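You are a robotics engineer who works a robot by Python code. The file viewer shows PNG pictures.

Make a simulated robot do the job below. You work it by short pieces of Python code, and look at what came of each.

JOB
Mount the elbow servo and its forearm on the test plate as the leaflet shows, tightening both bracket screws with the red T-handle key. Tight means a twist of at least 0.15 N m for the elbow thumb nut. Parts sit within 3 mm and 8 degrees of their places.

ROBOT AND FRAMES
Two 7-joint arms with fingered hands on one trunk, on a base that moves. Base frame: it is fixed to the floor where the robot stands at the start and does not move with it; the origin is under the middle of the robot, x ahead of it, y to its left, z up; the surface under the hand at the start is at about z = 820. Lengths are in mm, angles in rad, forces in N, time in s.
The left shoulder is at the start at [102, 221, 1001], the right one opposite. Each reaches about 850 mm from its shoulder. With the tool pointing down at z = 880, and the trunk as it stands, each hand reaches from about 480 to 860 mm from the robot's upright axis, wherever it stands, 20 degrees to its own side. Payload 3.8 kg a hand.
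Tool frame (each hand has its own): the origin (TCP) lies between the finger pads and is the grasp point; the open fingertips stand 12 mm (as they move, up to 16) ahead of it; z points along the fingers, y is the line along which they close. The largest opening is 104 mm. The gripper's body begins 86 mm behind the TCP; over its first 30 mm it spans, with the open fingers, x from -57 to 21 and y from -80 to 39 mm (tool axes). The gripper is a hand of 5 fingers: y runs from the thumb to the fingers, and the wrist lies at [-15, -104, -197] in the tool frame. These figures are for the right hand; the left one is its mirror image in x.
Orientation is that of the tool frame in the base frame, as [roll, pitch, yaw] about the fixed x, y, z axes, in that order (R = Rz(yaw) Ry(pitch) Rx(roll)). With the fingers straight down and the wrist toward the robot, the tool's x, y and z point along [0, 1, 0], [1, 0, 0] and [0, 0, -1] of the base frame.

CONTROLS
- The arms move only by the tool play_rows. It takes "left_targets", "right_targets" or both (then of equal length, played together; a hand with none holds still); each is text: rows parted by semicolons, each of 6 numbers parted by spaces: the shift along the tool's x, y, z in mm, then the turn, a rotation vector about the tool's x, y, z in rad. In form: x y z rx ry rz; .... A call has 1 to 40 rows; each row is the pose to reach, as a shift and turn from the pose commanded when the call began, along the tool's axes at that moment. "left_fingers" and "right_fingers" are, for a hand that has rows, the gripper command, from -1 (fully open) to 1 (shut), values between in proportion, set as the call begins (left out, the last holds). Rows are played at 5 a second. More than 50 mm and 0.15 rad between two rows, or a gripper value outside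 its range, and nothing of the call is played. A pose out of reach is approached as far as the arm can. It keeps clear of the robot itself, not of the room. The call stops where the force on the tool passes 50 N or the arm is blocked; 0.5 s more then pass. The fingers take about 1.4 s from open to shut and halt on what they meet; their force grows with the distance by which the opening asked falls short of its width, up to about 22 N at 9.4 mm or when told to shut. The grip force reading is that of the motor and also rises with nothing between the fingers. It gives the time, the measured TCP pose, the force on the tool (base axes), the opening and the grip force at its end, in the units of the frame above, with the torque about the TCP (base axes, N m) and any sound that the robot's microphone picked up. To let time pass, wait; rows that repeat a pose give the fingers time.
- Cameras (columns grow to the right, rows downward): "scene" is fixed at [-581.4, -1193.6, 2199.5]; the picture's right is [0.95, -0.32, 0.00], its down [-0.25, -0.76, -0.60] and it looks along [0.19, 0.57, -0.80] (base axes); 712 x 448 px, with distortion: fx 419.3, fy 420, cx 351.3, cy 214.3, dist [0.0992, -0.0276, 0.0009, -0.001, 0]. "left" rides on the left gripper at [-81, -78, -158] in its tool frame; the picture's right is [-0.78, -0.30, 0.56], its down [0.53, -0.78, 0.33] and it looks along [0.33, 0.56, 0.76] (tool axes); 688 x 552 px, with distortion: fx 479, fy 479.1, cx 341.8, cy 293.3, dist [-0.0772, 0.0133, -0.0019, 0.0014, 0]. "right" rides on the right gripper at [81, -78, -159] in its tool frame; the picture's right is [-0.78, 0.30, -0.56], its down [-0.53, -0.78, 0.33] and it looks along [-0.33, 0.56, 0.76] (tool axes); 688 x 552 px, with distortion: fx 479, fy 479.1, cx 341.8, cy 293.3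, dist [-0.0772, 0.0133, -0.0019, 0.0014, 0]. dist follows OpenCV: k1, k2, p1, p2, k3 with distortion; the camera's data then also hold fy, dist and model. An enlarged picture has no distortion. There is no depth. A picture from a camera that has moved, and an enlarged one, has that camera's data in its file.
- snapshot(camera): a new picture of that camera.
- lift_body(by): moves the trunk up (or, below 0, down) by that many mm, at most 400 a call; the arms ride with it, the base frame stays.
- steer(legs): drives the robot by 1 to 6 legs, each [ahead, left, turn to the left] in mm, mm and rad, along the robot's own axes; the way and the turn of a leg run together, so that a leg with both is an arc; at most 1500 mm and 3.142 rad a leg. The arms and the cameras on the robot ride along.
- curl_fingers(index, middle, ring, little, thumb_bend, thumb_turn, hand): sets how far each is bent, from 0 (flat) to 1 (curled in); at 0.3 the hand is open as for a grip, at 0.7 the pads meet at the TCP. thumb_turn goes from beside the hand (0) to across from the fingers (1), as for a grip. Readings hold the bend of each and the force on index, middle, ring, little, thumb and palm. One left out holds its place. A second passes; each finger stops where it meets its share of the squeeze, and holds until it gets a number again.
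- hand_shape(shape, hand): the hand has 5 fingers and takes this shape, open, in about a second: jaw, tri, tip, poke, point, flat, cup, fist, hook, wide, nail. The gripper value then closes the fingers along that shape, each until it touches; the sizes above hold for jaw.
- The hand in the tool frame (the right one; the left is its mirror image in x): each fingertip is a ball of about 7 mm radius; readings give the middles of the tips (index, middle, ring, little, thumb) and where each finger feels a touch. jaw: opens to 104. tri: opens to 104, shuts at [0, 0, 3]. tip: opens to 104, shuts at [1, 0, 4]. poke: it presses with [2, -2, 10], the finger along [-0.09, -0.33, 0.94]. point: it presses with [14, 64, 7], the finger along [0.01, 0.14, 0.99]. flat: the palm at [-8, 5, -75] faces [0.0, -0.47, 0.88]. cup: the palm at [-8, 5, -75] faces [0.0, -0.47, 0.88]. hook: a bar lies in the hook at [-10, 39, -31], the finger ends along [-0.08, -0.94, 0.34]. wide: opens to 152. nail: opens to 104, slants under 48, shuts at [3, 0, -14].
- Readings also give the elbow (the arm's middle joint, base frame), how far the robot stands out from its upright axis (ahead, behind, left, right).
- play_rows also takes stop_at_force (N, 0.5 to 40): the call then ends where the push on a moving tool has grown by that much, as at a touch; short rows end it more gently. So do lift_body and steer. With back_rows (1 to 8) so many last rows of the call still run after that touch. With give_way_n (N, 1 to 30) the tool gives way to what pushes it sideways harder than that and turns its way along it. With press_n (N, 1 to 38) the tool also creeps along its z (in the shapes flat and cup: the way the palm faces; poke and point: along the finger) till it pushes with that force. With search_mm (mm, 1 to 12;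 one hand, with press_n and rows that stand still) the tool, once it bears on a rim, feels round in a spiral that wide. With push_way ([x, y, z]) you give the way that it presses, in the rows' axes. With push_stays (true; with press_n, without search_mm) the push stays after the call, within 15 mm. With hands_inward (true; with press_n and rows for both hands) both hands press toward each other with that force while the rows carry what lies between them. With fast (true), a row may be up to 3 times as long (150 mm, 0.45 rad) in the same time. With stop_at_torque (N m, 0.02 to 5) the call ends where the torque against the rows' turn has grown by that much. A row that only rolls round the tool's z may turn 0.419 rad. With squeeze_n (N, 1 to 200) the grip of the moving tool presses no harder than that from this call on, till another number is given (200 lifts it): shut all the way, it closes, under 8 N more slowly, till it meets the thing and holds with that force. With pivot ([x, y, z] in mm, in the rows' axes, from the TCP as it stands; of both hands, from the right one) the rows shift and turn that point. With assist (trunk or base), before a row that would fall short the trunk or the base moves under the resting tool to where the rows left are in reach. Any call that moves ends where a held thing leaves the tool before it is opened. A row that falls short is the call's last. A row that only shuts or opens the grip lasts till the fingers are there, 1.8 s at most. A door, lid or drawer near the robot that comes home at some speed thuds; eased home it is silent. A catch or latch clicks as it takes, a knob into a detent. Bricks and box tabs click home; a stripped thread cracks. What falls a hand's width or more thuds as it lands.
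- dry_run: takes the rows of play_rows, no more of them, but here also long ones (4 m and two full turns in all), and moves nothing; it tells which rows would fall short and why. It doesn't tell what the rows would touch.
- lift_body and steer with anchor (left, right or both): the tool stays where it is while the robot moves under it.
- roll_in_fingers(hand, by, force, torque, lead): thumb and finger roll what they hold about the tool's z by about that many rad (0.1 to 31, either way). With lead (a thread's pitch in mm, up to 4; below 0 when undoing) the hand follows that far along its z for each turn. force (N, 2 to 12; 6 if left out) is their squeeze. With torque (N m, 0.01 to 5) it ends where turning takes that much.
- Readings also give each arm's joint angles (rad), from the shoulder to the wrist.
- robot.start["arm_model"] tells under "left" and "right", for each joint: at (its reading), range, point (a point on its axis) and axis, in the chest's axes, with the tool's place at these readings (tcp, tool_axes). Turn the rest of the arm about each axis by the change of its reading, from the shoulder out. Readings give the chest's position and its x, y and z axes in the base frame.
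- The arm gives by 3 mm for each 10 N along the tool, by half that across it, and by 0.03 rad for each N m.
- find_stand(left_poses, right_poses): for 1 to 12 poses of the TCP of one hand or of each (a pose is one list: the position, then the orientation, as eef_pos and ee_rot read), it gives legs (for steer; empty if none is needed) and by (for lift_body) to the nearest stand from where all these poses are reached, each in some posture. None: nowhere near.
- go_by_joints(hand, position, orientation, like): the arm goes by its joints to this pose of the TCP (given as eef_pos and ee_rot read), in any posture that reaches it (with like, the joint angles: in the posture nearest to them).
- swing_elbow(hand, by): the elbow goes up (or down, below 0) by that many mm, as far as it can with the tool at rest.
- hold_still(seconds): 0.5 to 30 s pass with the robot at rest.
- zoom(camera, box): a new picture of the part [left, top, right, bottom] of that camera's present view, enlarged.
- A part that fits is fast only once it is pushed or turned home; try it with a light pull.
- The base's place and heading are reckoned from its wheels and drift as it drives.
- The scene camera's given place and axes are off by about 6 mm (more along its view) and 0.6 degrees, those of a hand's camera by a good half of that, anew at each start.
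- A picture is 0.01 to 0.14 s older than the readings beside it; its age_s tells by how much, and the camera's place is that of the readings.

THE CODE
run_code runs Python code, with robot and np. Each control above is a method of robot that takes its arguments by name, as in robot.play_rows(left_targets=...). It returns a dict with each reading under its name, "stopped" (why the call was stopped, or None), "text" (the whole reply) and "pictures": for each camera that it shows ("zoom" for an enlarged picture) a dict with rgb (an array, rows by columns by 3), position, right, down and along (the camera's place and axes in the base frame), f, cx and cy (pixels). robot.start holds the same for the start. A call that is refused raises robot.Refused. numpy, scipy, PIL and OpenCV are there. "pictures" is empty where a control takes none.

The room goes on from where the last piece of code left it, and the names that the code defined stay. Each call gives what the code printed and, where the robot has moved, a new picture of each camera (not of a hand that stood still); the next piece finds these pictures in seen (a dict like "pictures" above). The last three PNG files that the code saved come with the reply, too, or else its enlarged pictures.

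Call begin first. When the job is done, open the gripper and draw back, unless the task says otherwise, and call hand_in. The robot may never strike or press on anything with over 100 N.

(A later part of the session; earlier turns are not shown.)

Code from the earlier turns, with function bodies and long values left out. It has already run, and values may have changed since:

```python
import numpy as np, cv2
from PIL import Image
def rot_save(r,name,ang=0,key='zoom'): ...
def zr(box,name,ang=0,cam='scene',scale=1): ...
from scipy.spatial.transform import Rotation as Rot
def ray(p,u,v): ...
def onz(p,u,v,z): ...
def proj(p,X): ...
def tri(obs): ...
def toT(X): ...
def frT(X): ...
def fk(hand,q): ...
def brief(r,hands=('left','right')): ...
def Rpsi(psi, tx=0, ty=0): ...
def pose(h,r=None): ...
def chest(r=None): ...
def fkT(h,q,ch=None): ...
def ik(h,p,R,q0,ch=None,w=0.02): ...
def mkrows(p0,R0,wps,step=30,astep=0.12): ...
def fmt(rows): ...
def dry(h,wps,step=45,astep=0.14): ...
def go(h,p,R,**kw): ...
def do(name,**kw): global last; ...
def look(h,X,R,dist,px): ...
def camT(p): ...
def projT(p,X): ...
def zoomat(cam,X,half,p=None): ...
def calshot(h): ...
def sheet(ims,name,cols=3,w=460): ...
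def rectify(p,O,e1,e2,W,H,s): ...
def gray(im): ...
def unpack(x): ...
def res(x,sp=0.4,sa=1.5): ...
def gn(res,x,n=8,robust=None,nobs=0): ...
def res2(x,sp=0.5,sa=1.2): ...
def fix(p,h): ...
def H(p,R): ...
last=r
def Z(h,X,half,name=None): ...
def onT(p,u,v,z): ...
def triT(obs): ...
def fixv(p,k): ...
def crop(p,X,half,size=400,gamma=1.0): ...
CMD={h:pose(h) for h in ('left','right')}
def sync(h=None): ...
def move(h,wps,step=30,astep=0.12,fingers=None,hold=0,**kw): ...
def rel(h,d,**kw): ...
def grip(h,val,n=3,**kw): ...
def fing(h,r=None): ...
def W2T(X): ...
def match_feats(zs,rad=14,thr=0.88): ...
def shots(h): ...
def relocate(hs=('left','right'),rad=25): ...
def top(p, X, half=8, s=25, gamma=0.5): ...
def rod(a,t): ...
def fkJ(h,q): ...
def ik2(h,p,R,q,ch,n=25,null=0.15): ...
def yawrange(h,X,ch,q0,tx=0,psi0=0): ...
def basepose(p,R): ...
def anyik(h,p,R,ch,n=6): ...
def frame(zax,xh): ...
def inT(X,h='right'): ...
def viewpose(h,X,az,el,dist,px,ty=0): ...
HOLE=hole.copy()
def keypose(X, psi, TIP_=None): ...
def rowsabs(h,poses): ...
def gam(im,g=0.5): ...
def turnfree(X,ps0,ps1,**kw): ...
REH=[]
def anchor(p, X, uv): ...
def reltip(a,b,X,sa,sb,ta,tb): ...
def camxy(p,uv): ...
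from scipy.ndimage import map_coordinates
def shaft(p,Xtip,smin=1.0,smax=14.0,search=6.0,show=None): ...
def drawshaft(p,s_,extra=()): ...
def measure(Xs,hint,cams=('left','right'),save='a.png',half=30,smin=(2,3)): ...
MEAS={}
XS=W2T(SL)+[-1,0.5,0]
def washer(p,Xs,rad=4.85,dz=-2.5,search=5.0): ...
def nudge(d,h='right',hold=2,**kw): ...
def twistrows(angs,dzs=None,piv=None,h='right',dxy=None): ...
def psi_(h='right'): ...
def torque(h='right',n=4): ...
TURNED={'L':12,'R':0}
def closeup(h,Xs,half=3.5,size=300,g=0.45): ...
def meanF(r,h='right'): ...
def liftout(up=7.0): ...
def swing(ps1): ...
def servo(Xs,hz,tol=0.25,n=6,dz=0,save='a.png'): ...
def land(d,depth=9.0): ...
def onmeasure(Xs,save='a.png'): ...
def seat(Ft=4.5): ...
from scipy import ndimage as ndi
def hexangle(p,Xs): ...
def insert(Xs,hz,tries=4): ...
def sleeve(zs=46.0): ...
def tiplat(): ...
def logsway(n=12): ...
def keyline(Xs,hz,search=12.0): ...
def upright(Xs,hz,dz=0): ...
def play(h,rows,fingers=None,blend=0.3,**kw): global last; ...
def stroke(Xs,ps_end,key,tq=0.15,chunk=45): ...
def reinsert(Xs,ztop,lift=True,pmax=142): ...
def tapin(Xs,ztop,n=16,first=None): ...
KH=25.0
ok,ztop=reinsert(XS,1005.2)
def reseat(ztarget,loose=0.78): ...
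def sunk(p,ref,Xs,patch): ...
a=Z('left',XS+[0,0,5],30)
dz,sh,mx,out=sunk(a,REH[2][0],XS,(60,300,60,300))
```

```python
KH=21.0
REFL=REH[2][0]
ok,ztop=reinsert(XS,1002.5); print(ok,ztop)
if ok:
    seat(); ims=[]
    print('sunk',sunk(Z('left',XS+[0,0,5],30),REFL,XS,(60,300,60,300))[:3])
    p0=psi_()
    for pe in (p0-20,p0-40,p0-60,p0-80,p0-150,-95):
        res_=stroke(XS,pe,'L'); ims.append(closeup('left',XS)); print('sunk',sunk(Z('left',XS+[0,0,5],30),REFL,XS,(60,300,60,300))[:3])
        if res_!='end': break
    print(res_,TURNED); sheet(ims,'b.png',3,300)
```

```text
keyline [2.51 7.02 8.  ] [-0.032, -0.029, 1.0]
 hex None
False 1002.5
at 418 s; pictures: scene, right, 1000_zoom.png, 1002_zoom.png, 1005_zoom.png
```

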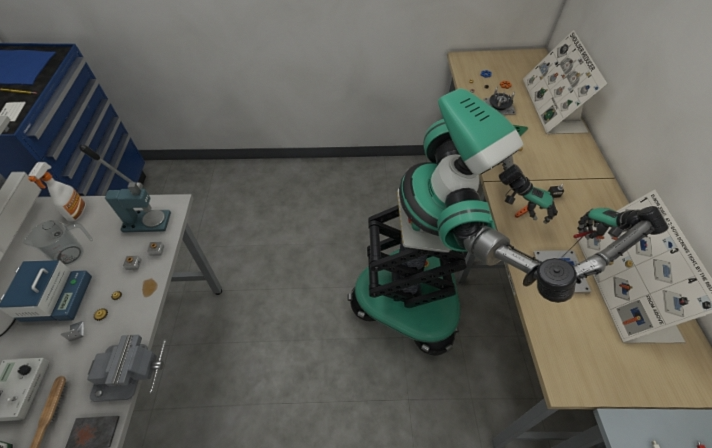

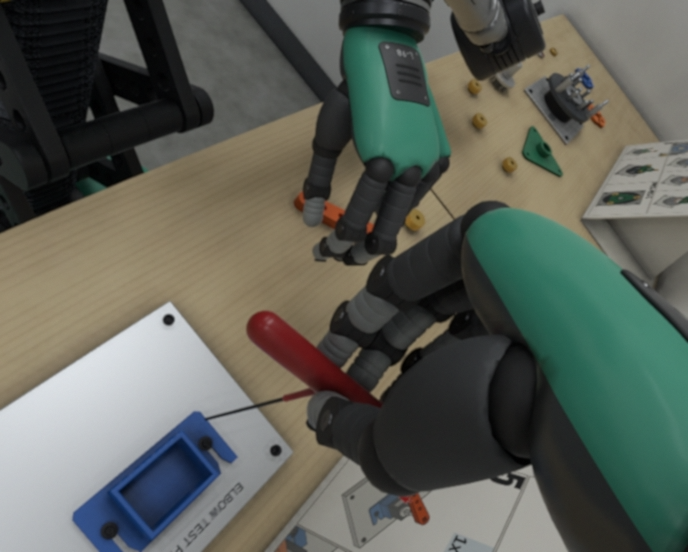

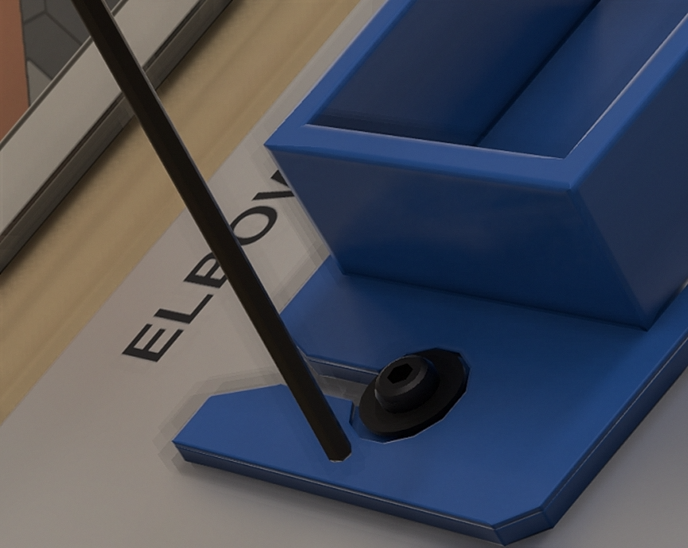

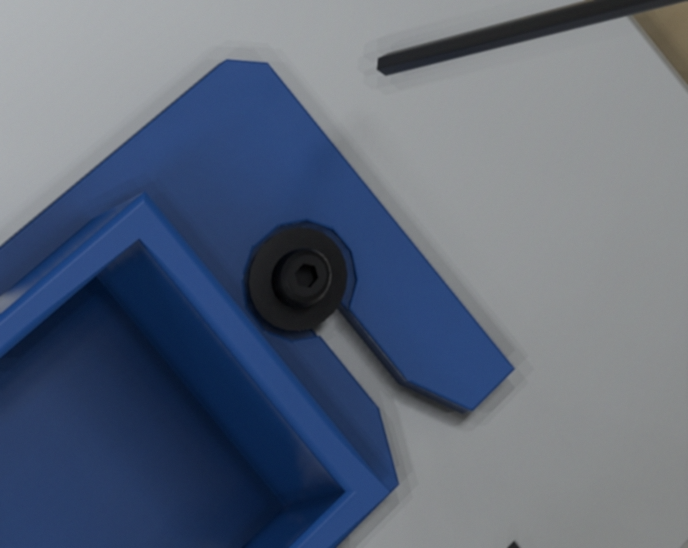

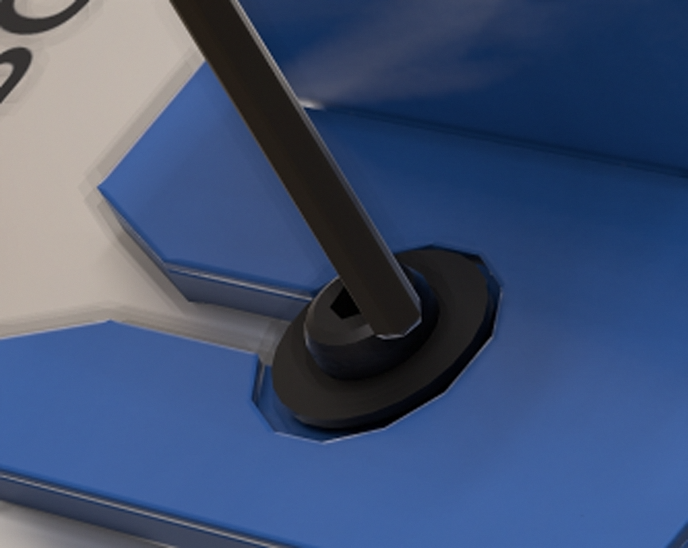

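```python
def shaftR():
    p=fix(robot.zoom(camera='right',box=[160,350,340,494])['pictures']['zoom'],'right'); im=cv2.GaussianBlur(p['rgb'].astype(np.float32),(0,0),1)
    red=(im[...,0]>1.6*im[...,1]+5)&(im[...,1]<1.4*im[...,2]+3); red=ndi.binary_opening(red,iterations=2)
    lab,n=ndi.label(red); ys,xs=np.where(red)
    # sleeve end: farthest red point along the shaft's image direction, near the expected row
    k=(ys>130)&(ys<290)&(xs>400)&(xs<560); ys,xs=ys[k],xs[k]; t=-0.93*xs+0.37*ys; k=t>t.max()-16; s0=np.array([xs[k].mean(),ys[k].mean()])
    g=np.log(im.max(2)+8); best=None; ss=np.arange(20,250,3.)
    for a in np.radians(np.arange(0,45,0.15)):
        d=np.array([-np.cos(a),np.sin(a)]);n_=np.array([d[1],-d[0]])
        for o in (-3,-2,-1,0,1,2,3):
            P=s0+o*n_+ss[:,None]*d; f=lambda w:map_coordinates(g,[(P+w*n_)[:,1],(P+w*n_)[:,0]],order=1,mode='nearest')
            sc_=np.mean(np.minimum(f(10),f(-10))-np.maximum(f(4.5),f(-4.5)))
            if best is None or sc_>best[0]: best=(sc_,s0+o*n_,d)
    return p,best
def keyline(Xs,hz,search=16.0):
    planes=[]
    p,(sc_,s0,dd)=shaftR(); uv,ws,C=washer(p,Xs); q=anchor(p,C,uv)
    o,d1=ray(q,*s0);_,d2=ray(q,*(s0+250*dd)); n=toT(np.cross(d1,d2)); n/=np.linalg.norm(n); planes.append((n,n@toT(o)))
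    im=gam(p['rgb']).copy(); cv2.line(im,tuple(np.int32(s0)),tuple(np.int32(s0+250*dd)),(255,255,0),1); cv2.drawMarker(im,tuple(np.int32(uv)),(255,0,0),cv2.MARKER_CROSS,12,1); MEAS['right']=im
    p=Z('left',np.array(Xs)+[0,0,22],65); uv,ws2,C=washer(p,Xs); q=anchor(p,C,uv)
    s_=shaft(q,np.array(Xs)+[0,0,hz],6,36,search=search)
    o,d1=ray(q,*s_['pt']);_,d2=ray(q,*(s_['pt']+100*s_['d'])); n=toT(np.cross(d1,d2)); n/=np.linalg.norm(n); planes.append((n,n@toT(o))); MEAS['left']=drawshaft(q,s_,[uv])
    Y=np.linalg.solve(np.array([planes[0][0],planes[1][0],[0,0,1]]),[planes[0][1],planes[1][1],Xs[2]+hz]); ax=np.cross(planes[0][0],planes[1][0]); ax/=ax[2]
    keyline.q=(round(float(sc_),2),round(float(s_['score']),2),round(float(ws),2),round(float(ws2),2))
    if sc_<0.15 or s_['score']<0.1 or min(ws,ws2)<0.4: print('weak keyline',keyline.q); return np.array([99,99,0.]),ax
    return Y-Xs,ax
def upright(Xs,hz,dz=0):
    d,ax=keyline(Xs,hz); print(' keyline',d,np.round(ax,3).tolist(),keyline.q)
    if np.hypot(*d[:2])>25 or np.hypot(*ax[:2])>0.17: print('implausible'); return None
    Q=Rot.align_vectors([[0,0,1.]],[ax/np.linalg.norm(ax)])[0].as_matrix(); p,R=CMD['right']; tip=Xs+d
    tgt=(tip+Q@(p-tip)+[-d[0],-d[1],dz],Q@R)
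    rows=mkrows(p,R,[tgt],3,0.02); return play('right',rows+[rows[-1]]*3,blend=0)
d,ax=keyline(XS,8.0); print(d,np.round(ax,3).tolist(),keyline.q); sheet([MEAS['left'],MEAS['right']],'a.png',2,600); fing('right'); print(CMD['right'])
```

```text
[-13.17   6.45   8.  ] [0.078, -0.042, 1.0] (0.97, 0.35, 0.66, 0.56)
right w 8.8 gf 16.2 ff [8.4, 3.0, 2.3, 0.0, 13.7, 0.1] tips [[5.9, 12.1, 3.1], [-10.5, 10.9, 3.8], [-28.8, 8.0, -0.6], [0.2, -10.1, 2.3]] F [-0.3   0.4  -0.23] {'right_touch': [[6.7, 7.5, 3.1], [-9.4, 4.5, 3.1], [-26.8, 2.8, 1.5], None, [0.1, -6.1, 2.7]]}
(array([ 590.78, -484.66, 1010.69]), array([[-0.91, -0.42, -0.05],
       [-0.42,  0.91,  0.  ],
       [ 0.05,  0.02, -1.  ]]))
at 418 s; pictures: a.png
```

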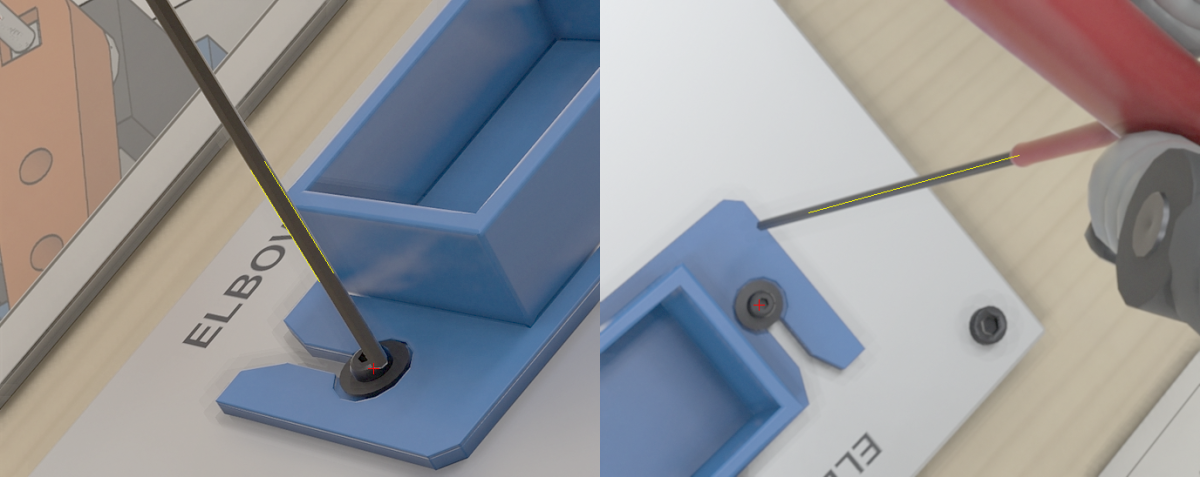

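```python
def reinsert(Xs,ztop,lift=True,pmax=142,hexcam='left'):
    if lift:
        z=CMD['right'][0][2]; play('right',twistrows([1.5,3,3,3,3,3,3,3],[0,0,1.5,3,6,11,16,ztop+21-z]),blend=0)
        r=swing(115)
        if r['stopped']: print(r['stopped']); return False,ztop
    hz=CMD['right'][0][2]-ztop
    if upright(Xs,hz) is None: return False,ztop
    ha=hexangle(Z(hexcam,Xs+[0,0,1],24),Xs); print(' hex',ha)
    if ha is None or not 3.3<ha[1]<4.7: return False,ztop
    ps=pmax-((pmax-(ha[0]-KH))%60); 
    if abs(ps-psi_())>1: swing(ps)
    if upright(Xs,hz,dz=7-hz) is None: return False,ztop
    d,ax=keyline(Xs,7); print(' psi %.1f'%psi_(),d)
    if np.hypot(*d[:2])>10: return False,ztop
    nudge([-d[0],-d[1],0],hold=0)
    # find the top of the head by a light touch
    r=nudge([0,0,-11],step=1,hold=0,stop_at_force=1.5)
    if not r['stopped']: print('no touch'); return False,ztop
    d,ax,info=onmeasure(Xs); e=np.hypot(*d[:2]); zt=CMD['right'][0][2]; print(' touch z %.1f'%zt,d[:2])
    if min(x[1] for x in info)<0.08: 
        nudge([0,0,9],hold=1); return False,ztop
    if 0.6<e<2.5: ztop=zt-0.3
    elif e>=4: ztop=zt+2.3
    return tapin(Xs,ztop,first=d)
def loggedstroke(Xs,key,ref,patch,pend=-95):
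    seat(); ims=[]
    print('sunk',sunk(Z('left',Xs+[0,0,5],30),ref,Xs,patch)[:3])
    p0=psi_()
    for pe in (p0-20,p0-40,p0-60,p0-80,p0-150,pend):
        res_=stroke(Xs,max(pe,pend),key); ims.append(closeup('left',Xs))
        if res_!='end': break
    print('sunk',sunk(Z('left',Xs+[0,0,5],30),ref,Xs,patch)[:3])
    print(res_,TURNED); sheet(ims,'b.png',3,300); return res_
ok,ztop=reinsert(XS,1002.5,lift=False); print(ok,ztop)
if ok: loggedstroke(XS,'L',REFL,(60,300,60,300))
```

```text
keyline [-13.16   6.45   8.19] [0.078, -0.042, 1.0] (0.97, 0.35, 0.65, 0.55)
 hex (np.float64(37.86701840106382), np.float64(3.995), np.complex128(-0.1-0.02j))
 keyline [ 0.7  -0.51  8.19] [0.006, -0.01, 1.0] (1.01, 0.37, 0.55, 0.61)
 psi 136.9 [0.5  0.12 7.  ]
 touch z 1003.0 [0.86 1.84]
 tap 0 d [-0.32 -0.25] F 3.0 z 1002.0
   twist d [-1.76 -1.45] F 1.7
 tap 1 d [0.27 0.35] F 2.6 z 1002.3
   twist d [-1.55  0.84] F 1.9
 tap 2 d [ 0.77 -0.42] F 2.1 z 1001.3
 tap 3 d [-0.02  1.04] F 2.6 z 1002.4
 tap 4 d [-2.22  0.32] F 2.7 z 1002.6
 tap 5 d [-0.05 -0.05] F -0.2 z 1001.0
   twist d [ 4.02 -4.2 ] F -0.2
 tap 6 d [-5.32 -1.74] F -0.5 z 1000.7
Traceback (most recent call last):
  File "code90", line 24, in reinsert
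    return tapin(Xs,ztop,first=d)
  File "code85", line 26, in tapin
    nudge([0,0,8],hold=1); d,ax=keyline(Xs,7.0); print('  re-found',d);
                                ~~~~~~~^^^^^^^^
  File "code89", line 17, in keyline
    p,(sc_,s0,dd)=shaftR(); uv,ws,C=washer(p,Xs); q=anchor(p,C,uv)
                  ~~~~~~^^
  File "code89", line 6, in shaftR
    k=(ys>130)&(ys<290)&(xs>400)&(xs<560); ys,xs=ys[k],xs[k]; t=-0.93*xs+0.37*ys; k=t>t.max()-16; s0=np.array([xs[k].mean(),ys[k].mean()])
                                                                                      ~~~~~^^
ValueError: zero-size array to reduction operation maximum which has no identity
at 449 s; pictures: scene, right, a.png
```

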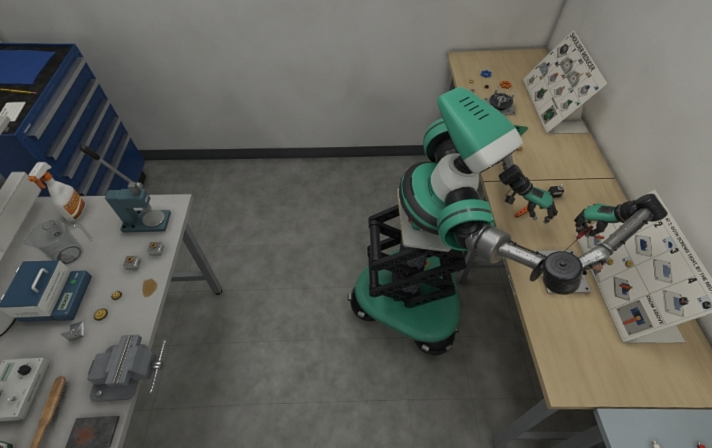

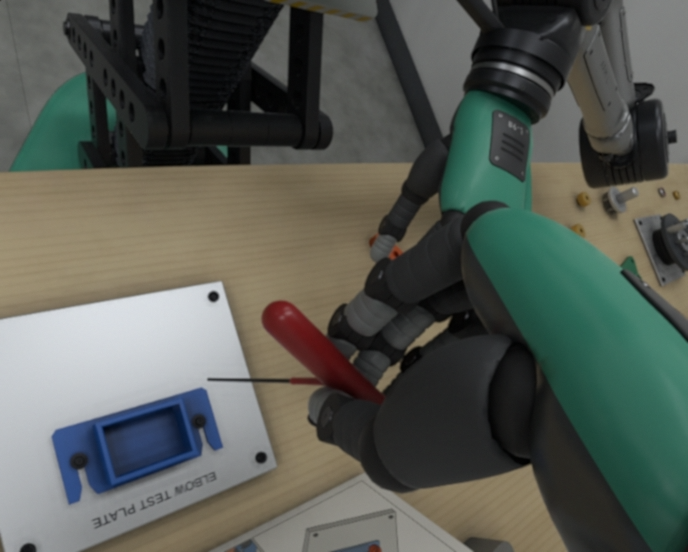

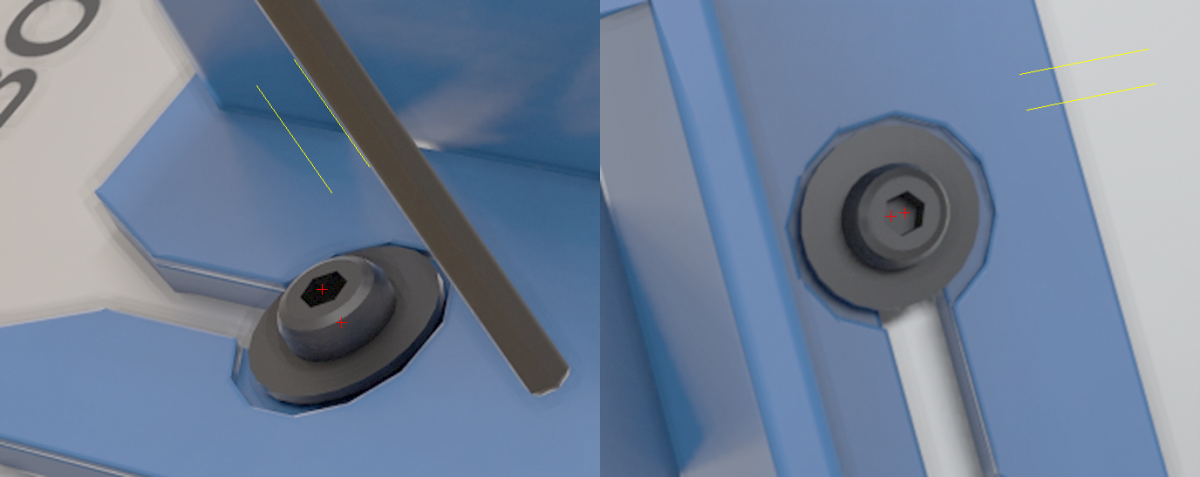

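```python
fing('right'); print(pose('right'))
p,R=pose('right')
G1=Z('right',p+R@np.array([0,0,20.]),130,'a.png')
G2=Z('left',XS+[-15,0,45],150,'b.png')
zr([560,195,640,260],'c.png');
```

```text
right w 8.0 gf 13.9 ff [6.1, 2.3, 1.8, 0.0, 10.2, 0.1] tips [[7.1, 10.4, 3.5], [-10.6, 9.9, 3.4], [-27.5, 8.6, 0.5], [1.7, -9.4, 1.8]] F [-0.35  0.1   1.2 ] {'right_touch': [[7.3, 6.9, 0.8], [-10.2, 4.6, 1.1], [-25.7, 3.1, 0.1], None, [0.0, -4.1, -0.6]]}
(array([ 589.9 , -480.93, 1010.2 ]), array([[-0.68, -0.73,  0.04],
       [-0.73,  0.68, -0.04],
       [-0.  , -0.05, -1.  ]]))
at 449 s; pictures: a.png, b.png, c.png
```

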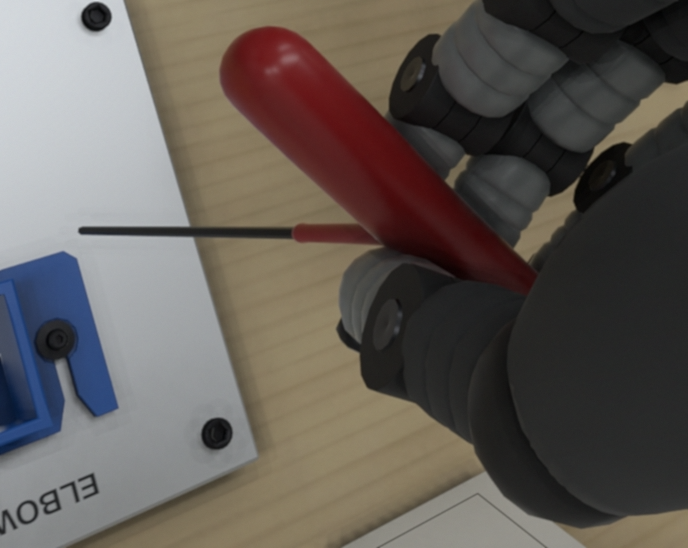

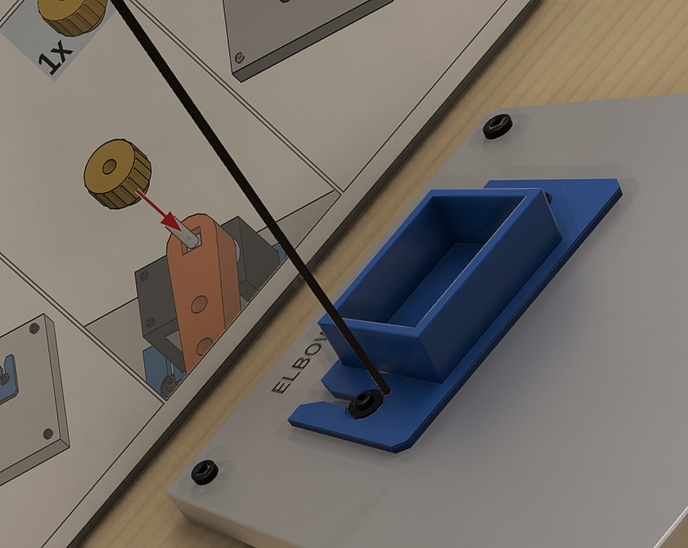

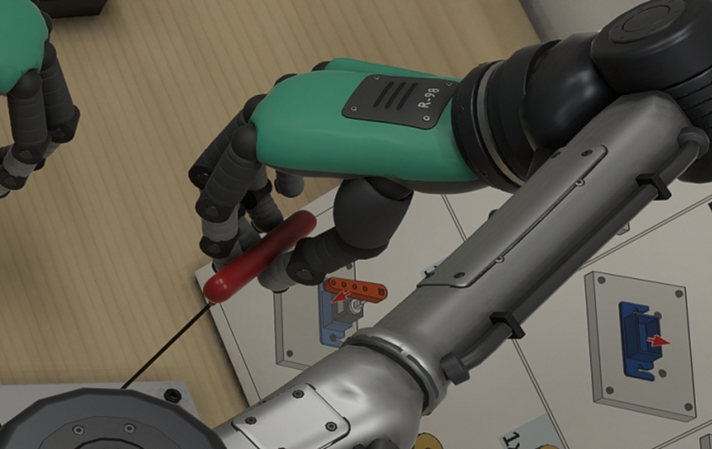

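```python
tp,e=triT([(G1,83,230),(G2,386,388)]); print(tp,e,inT(tp))
def lineplane(p,a,b):
    o,d1=ray(p,*a);_,d2=ray(p,*b); n=toT(np.cross(d1,d2)); n/=np.linalg.norm(n); return n,n@toT(o)
n1,_=lineplane(G1,(83,230),(295,233)); n2,_=lineplane(G2,(386,388),(117,0)); ax=np.cross(n1,n2); ax/=np.linalg.norm(ax)*np.sign(ax[2]); p,R=pose('right'); print(ax,R.T@ax, inT(tp+161.5*ax))
TIP=inT(tp); HC=inT(tp+161.5*ax)
for az,el,dist,px in [(135,38,330,(520,190)),(125,40,330,(520,190)),(145,38,330,(520,190))]:
    p,R,x=viewpose('left',HOLE,az,el,dist,px); q,e=ik2('left',p,R,last['left_joint angles'],chest(),50)
    print(p,x,q,round(e,3),fkT('left',q)[2][3],fkT('left',q)[2][5])
kp=keypose(HOLE+[0,0,10],66); print(kp[0],ik2('right',*kp,[1.95,0.18,-1.15,0.86,1.6,-1.38,-0.43],chest(),50))
```

```text
[ 565.72 -476.01  857.75] [0.11, 0.11] [ 13.08  29.31 151.06]
[ 0.15 -0.02  0.99] [-0.09 -0.18 -0.98] [-0.93  0.82 -7.29]
[ 743.67 -106.77  935.88] [-40.34 -17.55] [ 1.42  1.   -1.    1.7   1.49 -0.89 -0.12] 0.0 [ 354.66  166.04 1012.56] [ 632.08    7.6  1092.46]
[ 774.53 -104.64  940.65] [-50.21 -15.54] [ 1.45  0.82 -0.93  1.41  1.65 -1.06 -0.47] 0.0 [ 392.1   132.4  1007.59] [ 687.75   22.87 1102.72]
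[ 715.34 -116.08  935.88] [-30.34 -17.55] [ 1.39  1.07 -1.01  1.93  1.2  -0.9   0.3 ] 0.0 [ 336.69  178.63 1015.47] [ 585.59  -22.81 1092.45]
[ 781.54 -275.15 1025.22] (array([ 2.03,  0.02, -1.31,  0.59,  1.65, -1.46, -0.57]), np.float64(8.381411790977168e-16))
at 449 s; pictures: none, as the robot has not moved
```

```python
pl,Rl,x=viewpose('left',HOLE,135,38,330,(520,190))
r=move('left',[([540,-260,960],CMD['left'][1]),([680,-140,960],Rl),(pl,Rl)],step=40,astep=0.14)
fing('right')
r=move('right',[keypose([570,-476,895],120),keypose([610,-440,895],66),keypose([700,-300,895],66),keypose(HOLE+[0,0,25],66)],step=22,astep=0.11,hold=2); fing('right'); brief(r)
H3=Z('left',HOLE+[0,0,25],80,'a.png'); H4=Z('right',HOLE+[0,0,35],110,'b.png')
```

```text
right w 8.0 gf 14.6 ff [6.1, 2.3, 1.8, 0.0, 10.2, 0.1] tips [[7.1, 10.4, 3.5], [-10.6, 9.9, 3.4], [-27.5, 8.6, 0.5], [1.7, -9.4, 1.8]] F [-0.37  0.51  0.3 ] {'right_touch': [[6.7, 7.2, 1.5], [-10.0, 5.1, 0.7], [-25.9, 2.9, 0.2], None, [-0.1, -3.5, -0.1]]}
right w 5.4 gf 4.8 ff [1.7, 1.0, 0.5, 0.1, 2.7, 0.0] tips [[5.9, 8.7, 2.8], [-11.9, 9.7, 4.1], [-27.5, 8.6, 0.5], [-0.4, -8.8, 3.6]] F [ 0.66 -0.16 -0.07] {'right_touch': [[6.0, 6.5, -1.9], [-10.7, 3.5, 1.0], [-25.5, 1.9, -0.4], None, [-0.4, -5.2, -3.8]]}
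t 456.0 stopped: None
left T [ 539.02 -269.81  953.9 ] psi -25.4 z [0.269, -0.128, -0.955] F [1.36 0.   0.3 ] Tq [0.025, -0.013, -0.02] w 20.8 ff [0.0, 0.0, 0.0, 0.0, 0.0, 0.1] q [1.398, 0.749, -1.025, 2.51, 0.719, -1.538, 1.056]
right T [ 782.61 -274.07 1037.1 ] psi 65.3 z [0.004, -0.199, -0.98] F [ 0.32 -0.01  0.1 ] Tq [0.016, 0.015, 0.0] w 5.4 ff [1.7, 1.0, 0.5, 0.1, 2.7, 0.0] q [2.183, -0.005, -1.733, 0.518, 2.096, -1.382, -0.625]
left_mean force [-0.06, -0.14, -0.28]
right_mean force [0.58, -0.35, -0.07]
at 456 s; pictures: scene, right, left, a.png, b.png
```

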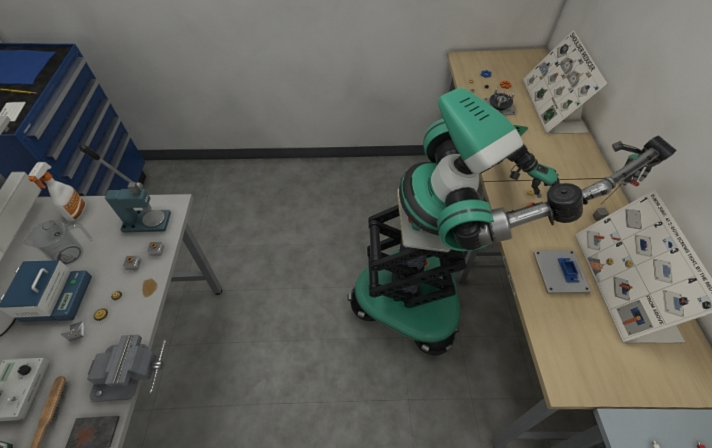

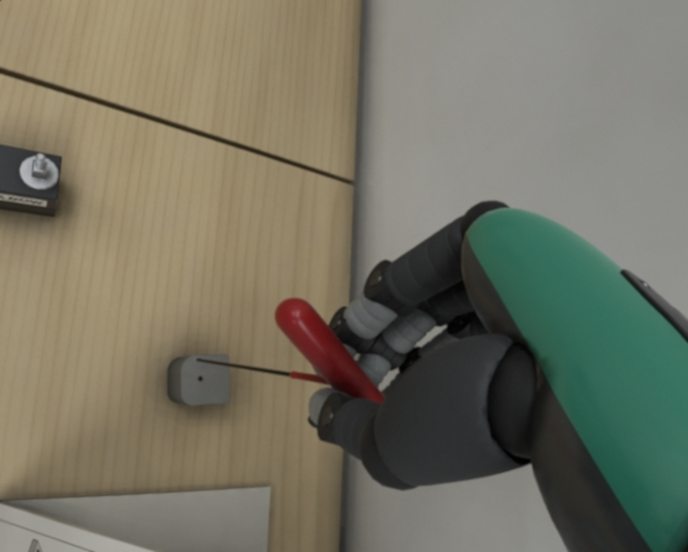

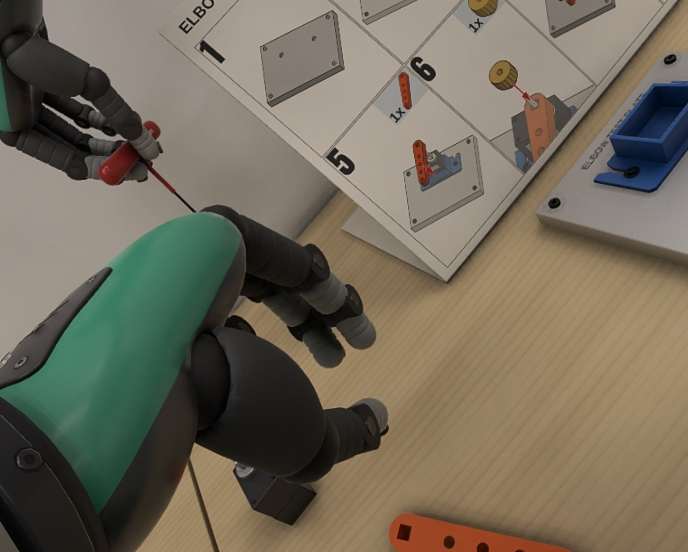

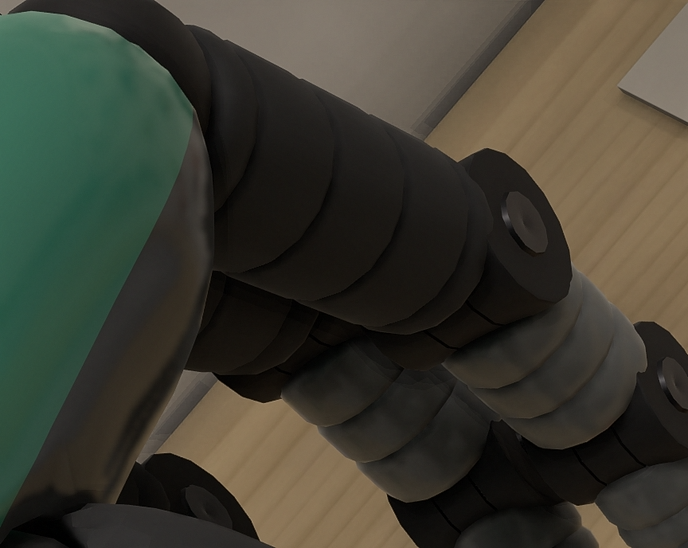

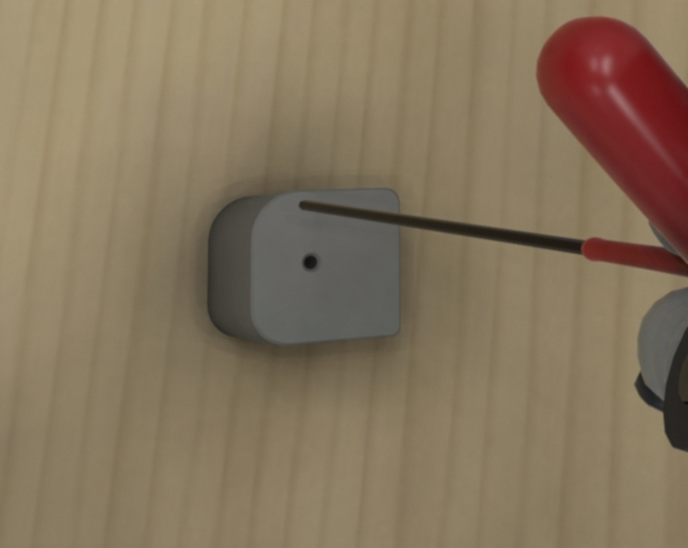

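```python
p,R=pose('right'); G3=Z('left',p,70,'c.png')
sync('left')
r=move('left',[([600,-260,960],CMD['left'][1]),([680,-160,960],Rl),(pl,Rl)],step=30,astep=0.12,hold=1); brief(r); fing('right')
H3=Z('left',HOLE+[0,0,25],80,'a.png'); H4=Z('right',HOLE+[0,0,35],110,'b.png')
```

```text
t 458.8 stopped: None
left T [ 744.   -107.41  935.4 ] psi -40.5 z [0.231, -0.192, -0.954] F [ 0.48  0.15 -0.9 ] Tq [-0.022, 0.004, -0.02] w 20.8 ff [0.0, 0.0, 0.0, 0.1, 0.0, 0.0] q [1.323, 0.951, -0.852, 1.707, 1.429, -0.956, -0.129]
right T [ 780.57 -274.6  1039.1 ] psi 65.3 z [0.005, -0.2, -0.98] F [-0.67 -0.52 -0.7 ] Tq [0.012, -0.038, 0.0] w 4.2 ff [1.5, 1.0, 0.2, 0.0, 2.2, 0.0] q [2.185, -0.003, -1.731, 0.52, 2.096, -1.382, -0.625]
right w 4.2 gf 3.2 ff [1.5, 1.0, 0.2, 0.0, 2.2, 0.0] tips [[6.0, 8.7, 4.3], [-10.9, 7.3, 4.1], [-27.8, 7.5, 0.1], [-0.4, -8.8, 3.6]] F [-0.67 -0.52 -0.7 ] {'right_touch': [[5.6, 5.3, -0.4], [-11.2, 3.5, 0.6], None, None, [-1.0, -3.3, -1.6]]}
at 459 s; pictures: scene, left, c.png, a.png, b.png
```

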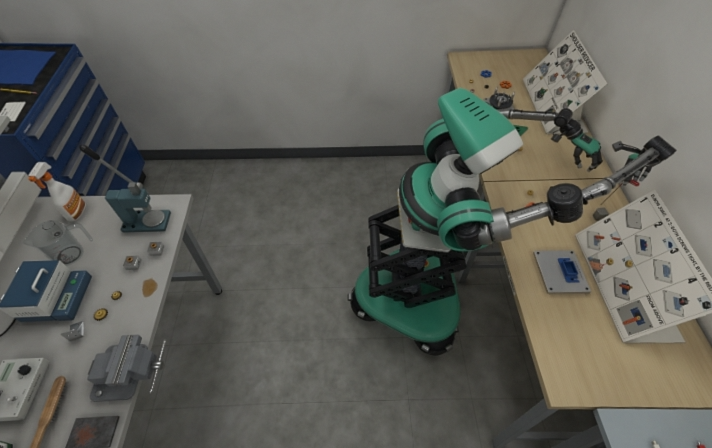

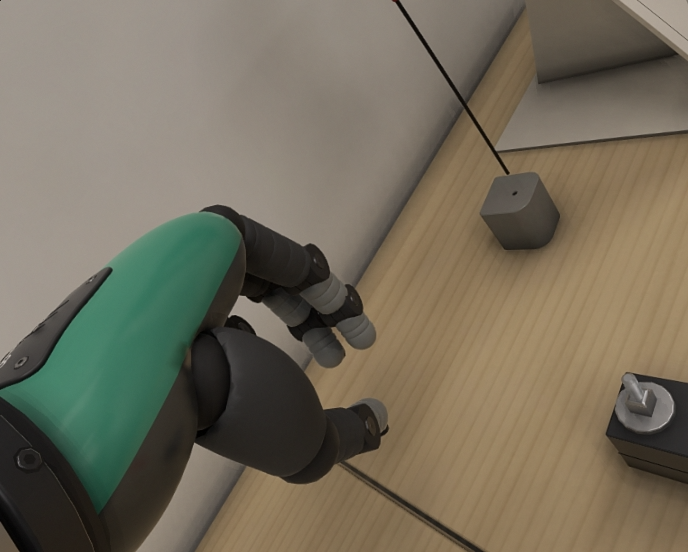

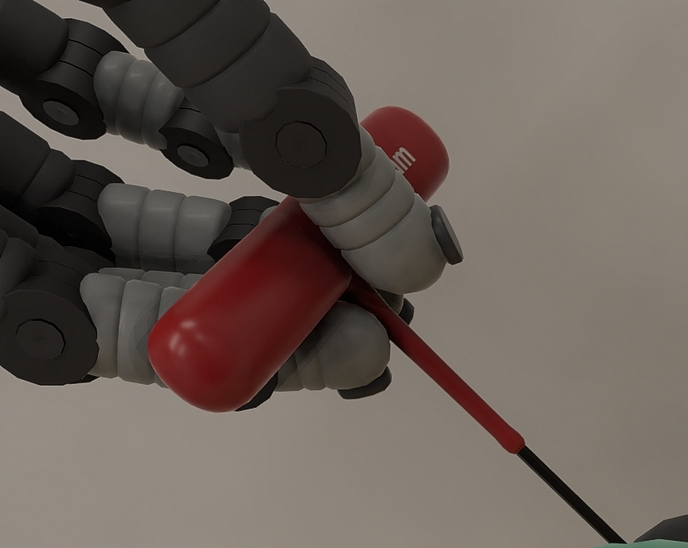

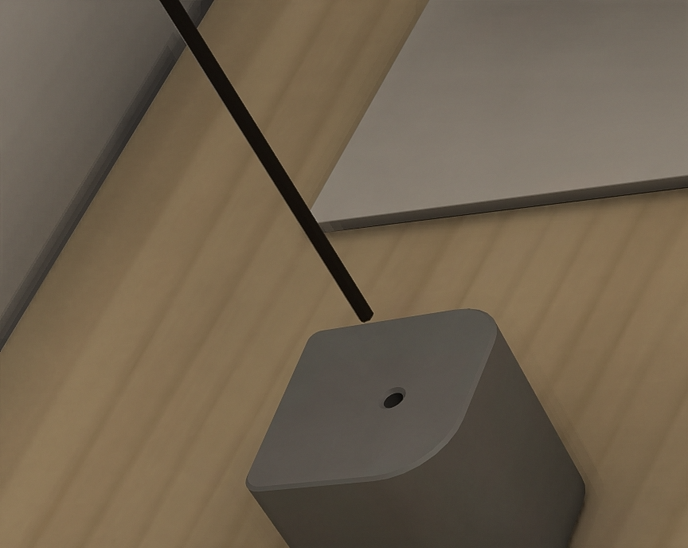

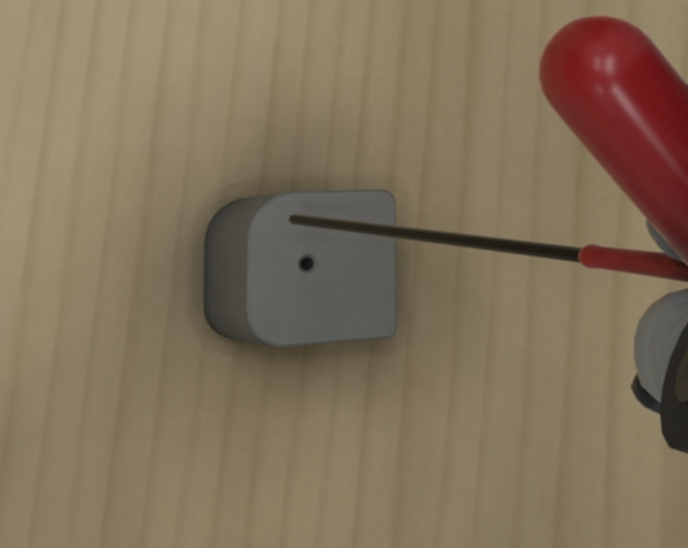

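```python
def holerel(a,b,ha,hb,ta,tb,sa,sb):
    A,B=anchor(a,HOLE,ha),anchor(b,HOLE,hb); tp,e=triT([(A,*ta),(B,*tb)])
    n1,_=lineplane(A,ta,sa); n2,_=lineplane(B,tb,sb); ax=np.cross(n1,n2); ax/=ax[2]; return tp-HOLE,ax,e
print(triT([(H3,393,398),(H4,306,263)]))
d,ax,e=holerel(H3,H4,(393,398),(306,263),(367,317),(293,218),(170,0),(580,254)); print(d,ax,e)
def rightkey(tip,ax,target):
    Q=Rot.align_vectors([[0,0,1.]],[ax/np.linalg.norm(ax)])[0].as_matrix(); p,R=CMD['right']
    rows=mkrows(p,R,[(target+Q@(p-tip),Q@R)],3,0.02); return play('right',rows+[rows[-1]]*3,blend=0)
r=rightkey(HOLE+d,ax,HOLE+[0,0,8]); fing('right'); brief(r,['right'])
H3=Z('left',HOLE+[0,0,8],40,'a.png'); H4=Z('right',HOLE+[0,0,12],50,'b.png')
```

```text
(array([ 784.06, -272.15,  860.51]), [0.41, 0.41])
[-12.54   8.59  26.92] [ 0.08 -0.06  1.  ] [0.06, 0.06]
right w 2.7 gf 2.8 ff [1.6, 1.4, 0.3, 0.0, 2.8, 0.0] tips [[6.5, 10.3, 4.0], [-10.9, 7.3, 4.1], [-27.8, 7.5, 0.1], [-0.4, -7.9, 2.9]] F [ 0.25  0.13 -0.21] {'right_touch': [[5.8, 6.6, -3.5], [-10.1, 3.2, 1.1], None, None, [-2.4, -4.0, -3.1]]}
t 461.4 stopped: None
right T [ 784.04 -273.31 1020.5 ] psi 64.2 z [0.077, -0.262, -0.962] F [-0.24 -0.91  0.5 ] Tq [-0.018, 0.057, 0.04] w 2.7 ff [1.6, 1.4, 0.3, 0.0, 2.8, 0.0] q [2.194, 0.07, -1.77, 0.73, 2.009, -1.278, -0.536]
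left_mean force [0.14, 0.07, 0.18]
right_mean force [0.28, 0.05, -0.21]
at 461 s; pictures: scene, right, a.png, b.png
```

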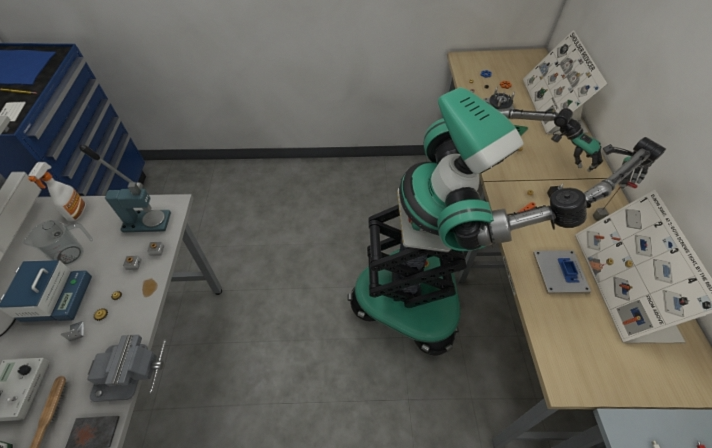

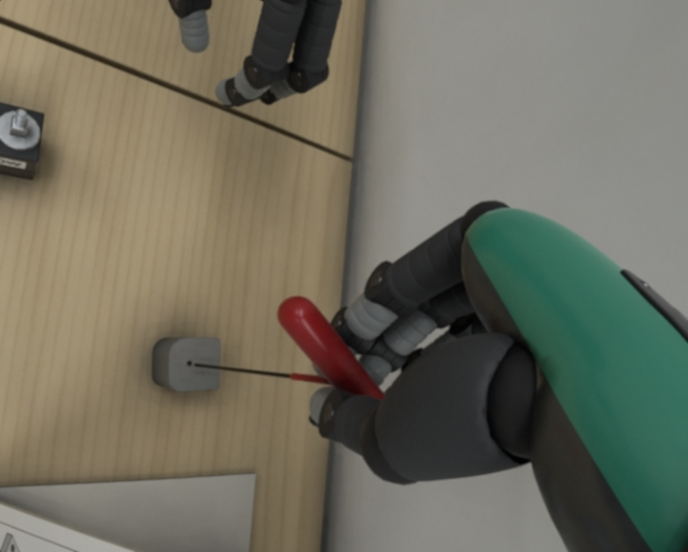

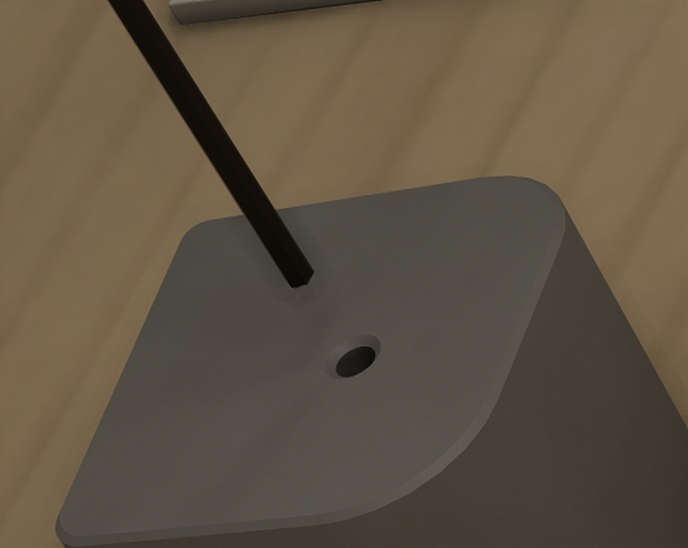

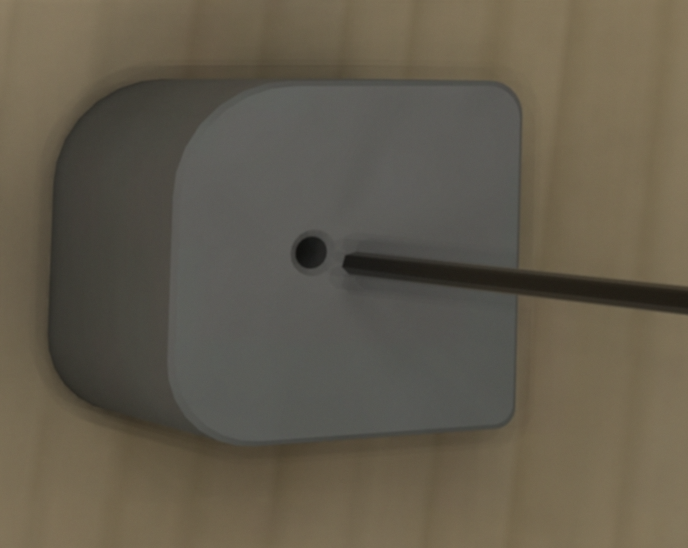

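```python
d,ax,e=holerel(H3,H4,(355,357),(312,252),(301,279),(352,263),(128,0),(686,299)); print(d,ax,e)
r=nudge([-d[0],-d[1],-(d[2]-3)],hold=1)
r=nudge([0,0,-10],step=1.5,hold=0,stop_at_force=1.5); print(r['stopped']); fing('right'); brief(r,['right'])
H3=Z('left',HOLE+[0,0,8],40,'a.png'); H4=Z('right',HOLE+[0,0,12],50,'b.png')
```

```text
[ 0.94 -0.53  8.46] [-0.01  0.01  1.  ] [0.09, 0.09]
None
right w 3.8 gf 3.6 ff [0.5, 0.0, 0.1, 0.1, 0.7, 0.0] tips [[6.1, 7.3, 2.0], [-10.9, 6.9, 2.9], [-27.8, 7.5, 0.1], [1.1, -5.5, 2.6]] F [-0.35  0.1   0.2 ] {'right_touch': [[1.7, 4.2, 1.9], None, None, None, [-0.7, -0.3, -2.6]]}
t 464.7 stopped: None
right T [ 780.97 -271.86 1007.5 ] psi 64.2 z [0.076, -0.26, -0.962] F [-0.35  0.1   0.2 ] Tq [-0.042, -0.034, 0.01] w 3.8 ff [0.5, 0.0, 0.1, 0.1, 0.7, 0.0] q [2.18, 0.091, -1.787, 0.782, 2.005, -1.241, -0.515]
at 465 s; pictures: scene, right, a.png, b.png
```

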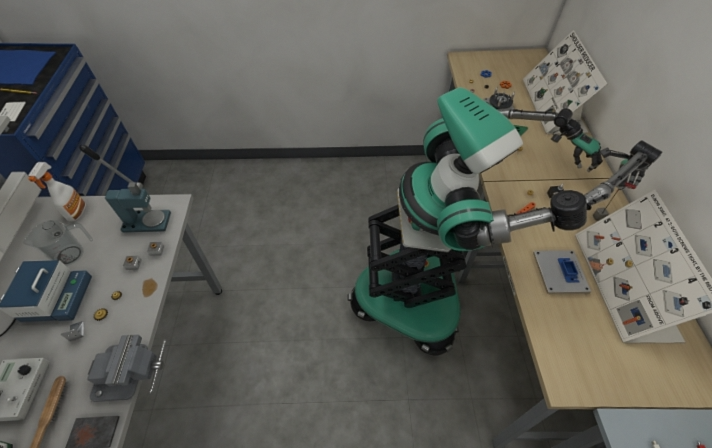

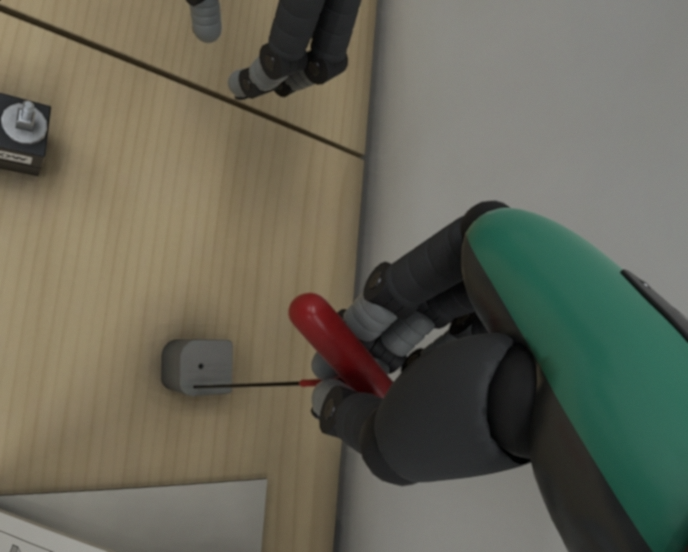

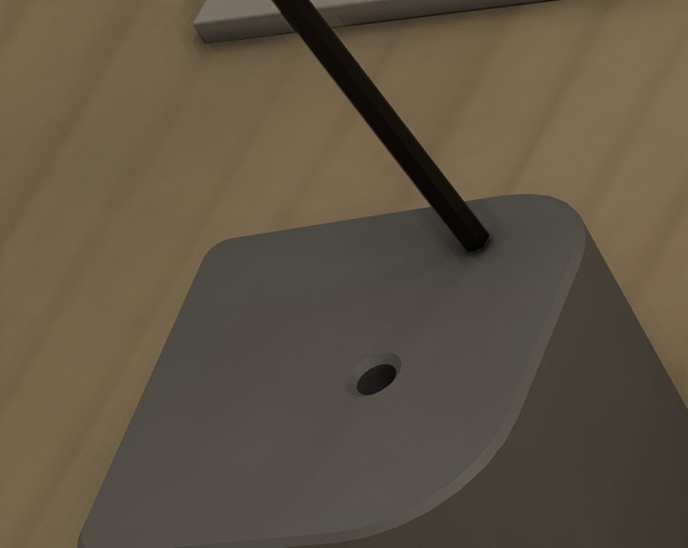

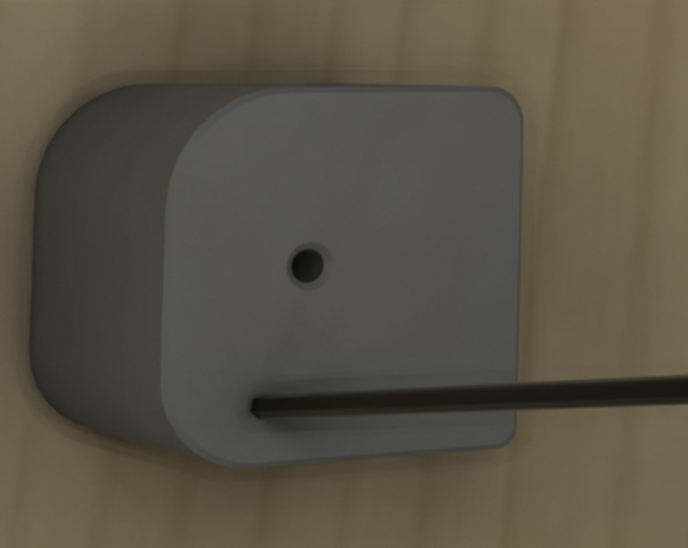

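```python
p,R=pose('right'); Z('right',p+R@np.array([0,0,0.]),110,'c.png')
r=nudge([0,0,13],step=1.3,hold=3); fing('right'); brief(r,['right'])
H3=Z('left',HOLE+[0,0,8],55,'a.png'); H4=Z('right',HOLE+[0,0,30],100,'b.png')
```

```text
right w 3.9 gf 3.1 ff [0.6, 0.0, 0.1, 0.2, 0.6, 0.0] tips [[6.1, 7.3, 2.0], [-10.9, 6.9, 2.9], [-27.8, 7.5, 0.1], [1.1, -5.5, 2.6]] F [-0.74  0.43 -0.48] {'right_touch': [[1.8, 5.1, 1.7], None, None, None, [-0.8, -1.0, -4.4]]}
t 467.4 stopped: None
right T [ 781.5  -272.53 1017.6 ] psi 64.2 z [0.076, -0.26, -0.962] F [ 0.08 -0.6  -0.5 ] Tq [0.015, -0.016, -0.01] w 3.9 ff [0.6, 0.0, 0.1, 0.2, 0.6, 0.0] q [2.19, 0.073, -1.772, 0.74, 2.007, -1.271, -0.531]
left_mean force [0.13, -0.09, 0.08]
right_mean force [-0.58, 0.63, -0.48]
at 467 s; pictures: scene, right, c.png, a.png, b.png
```

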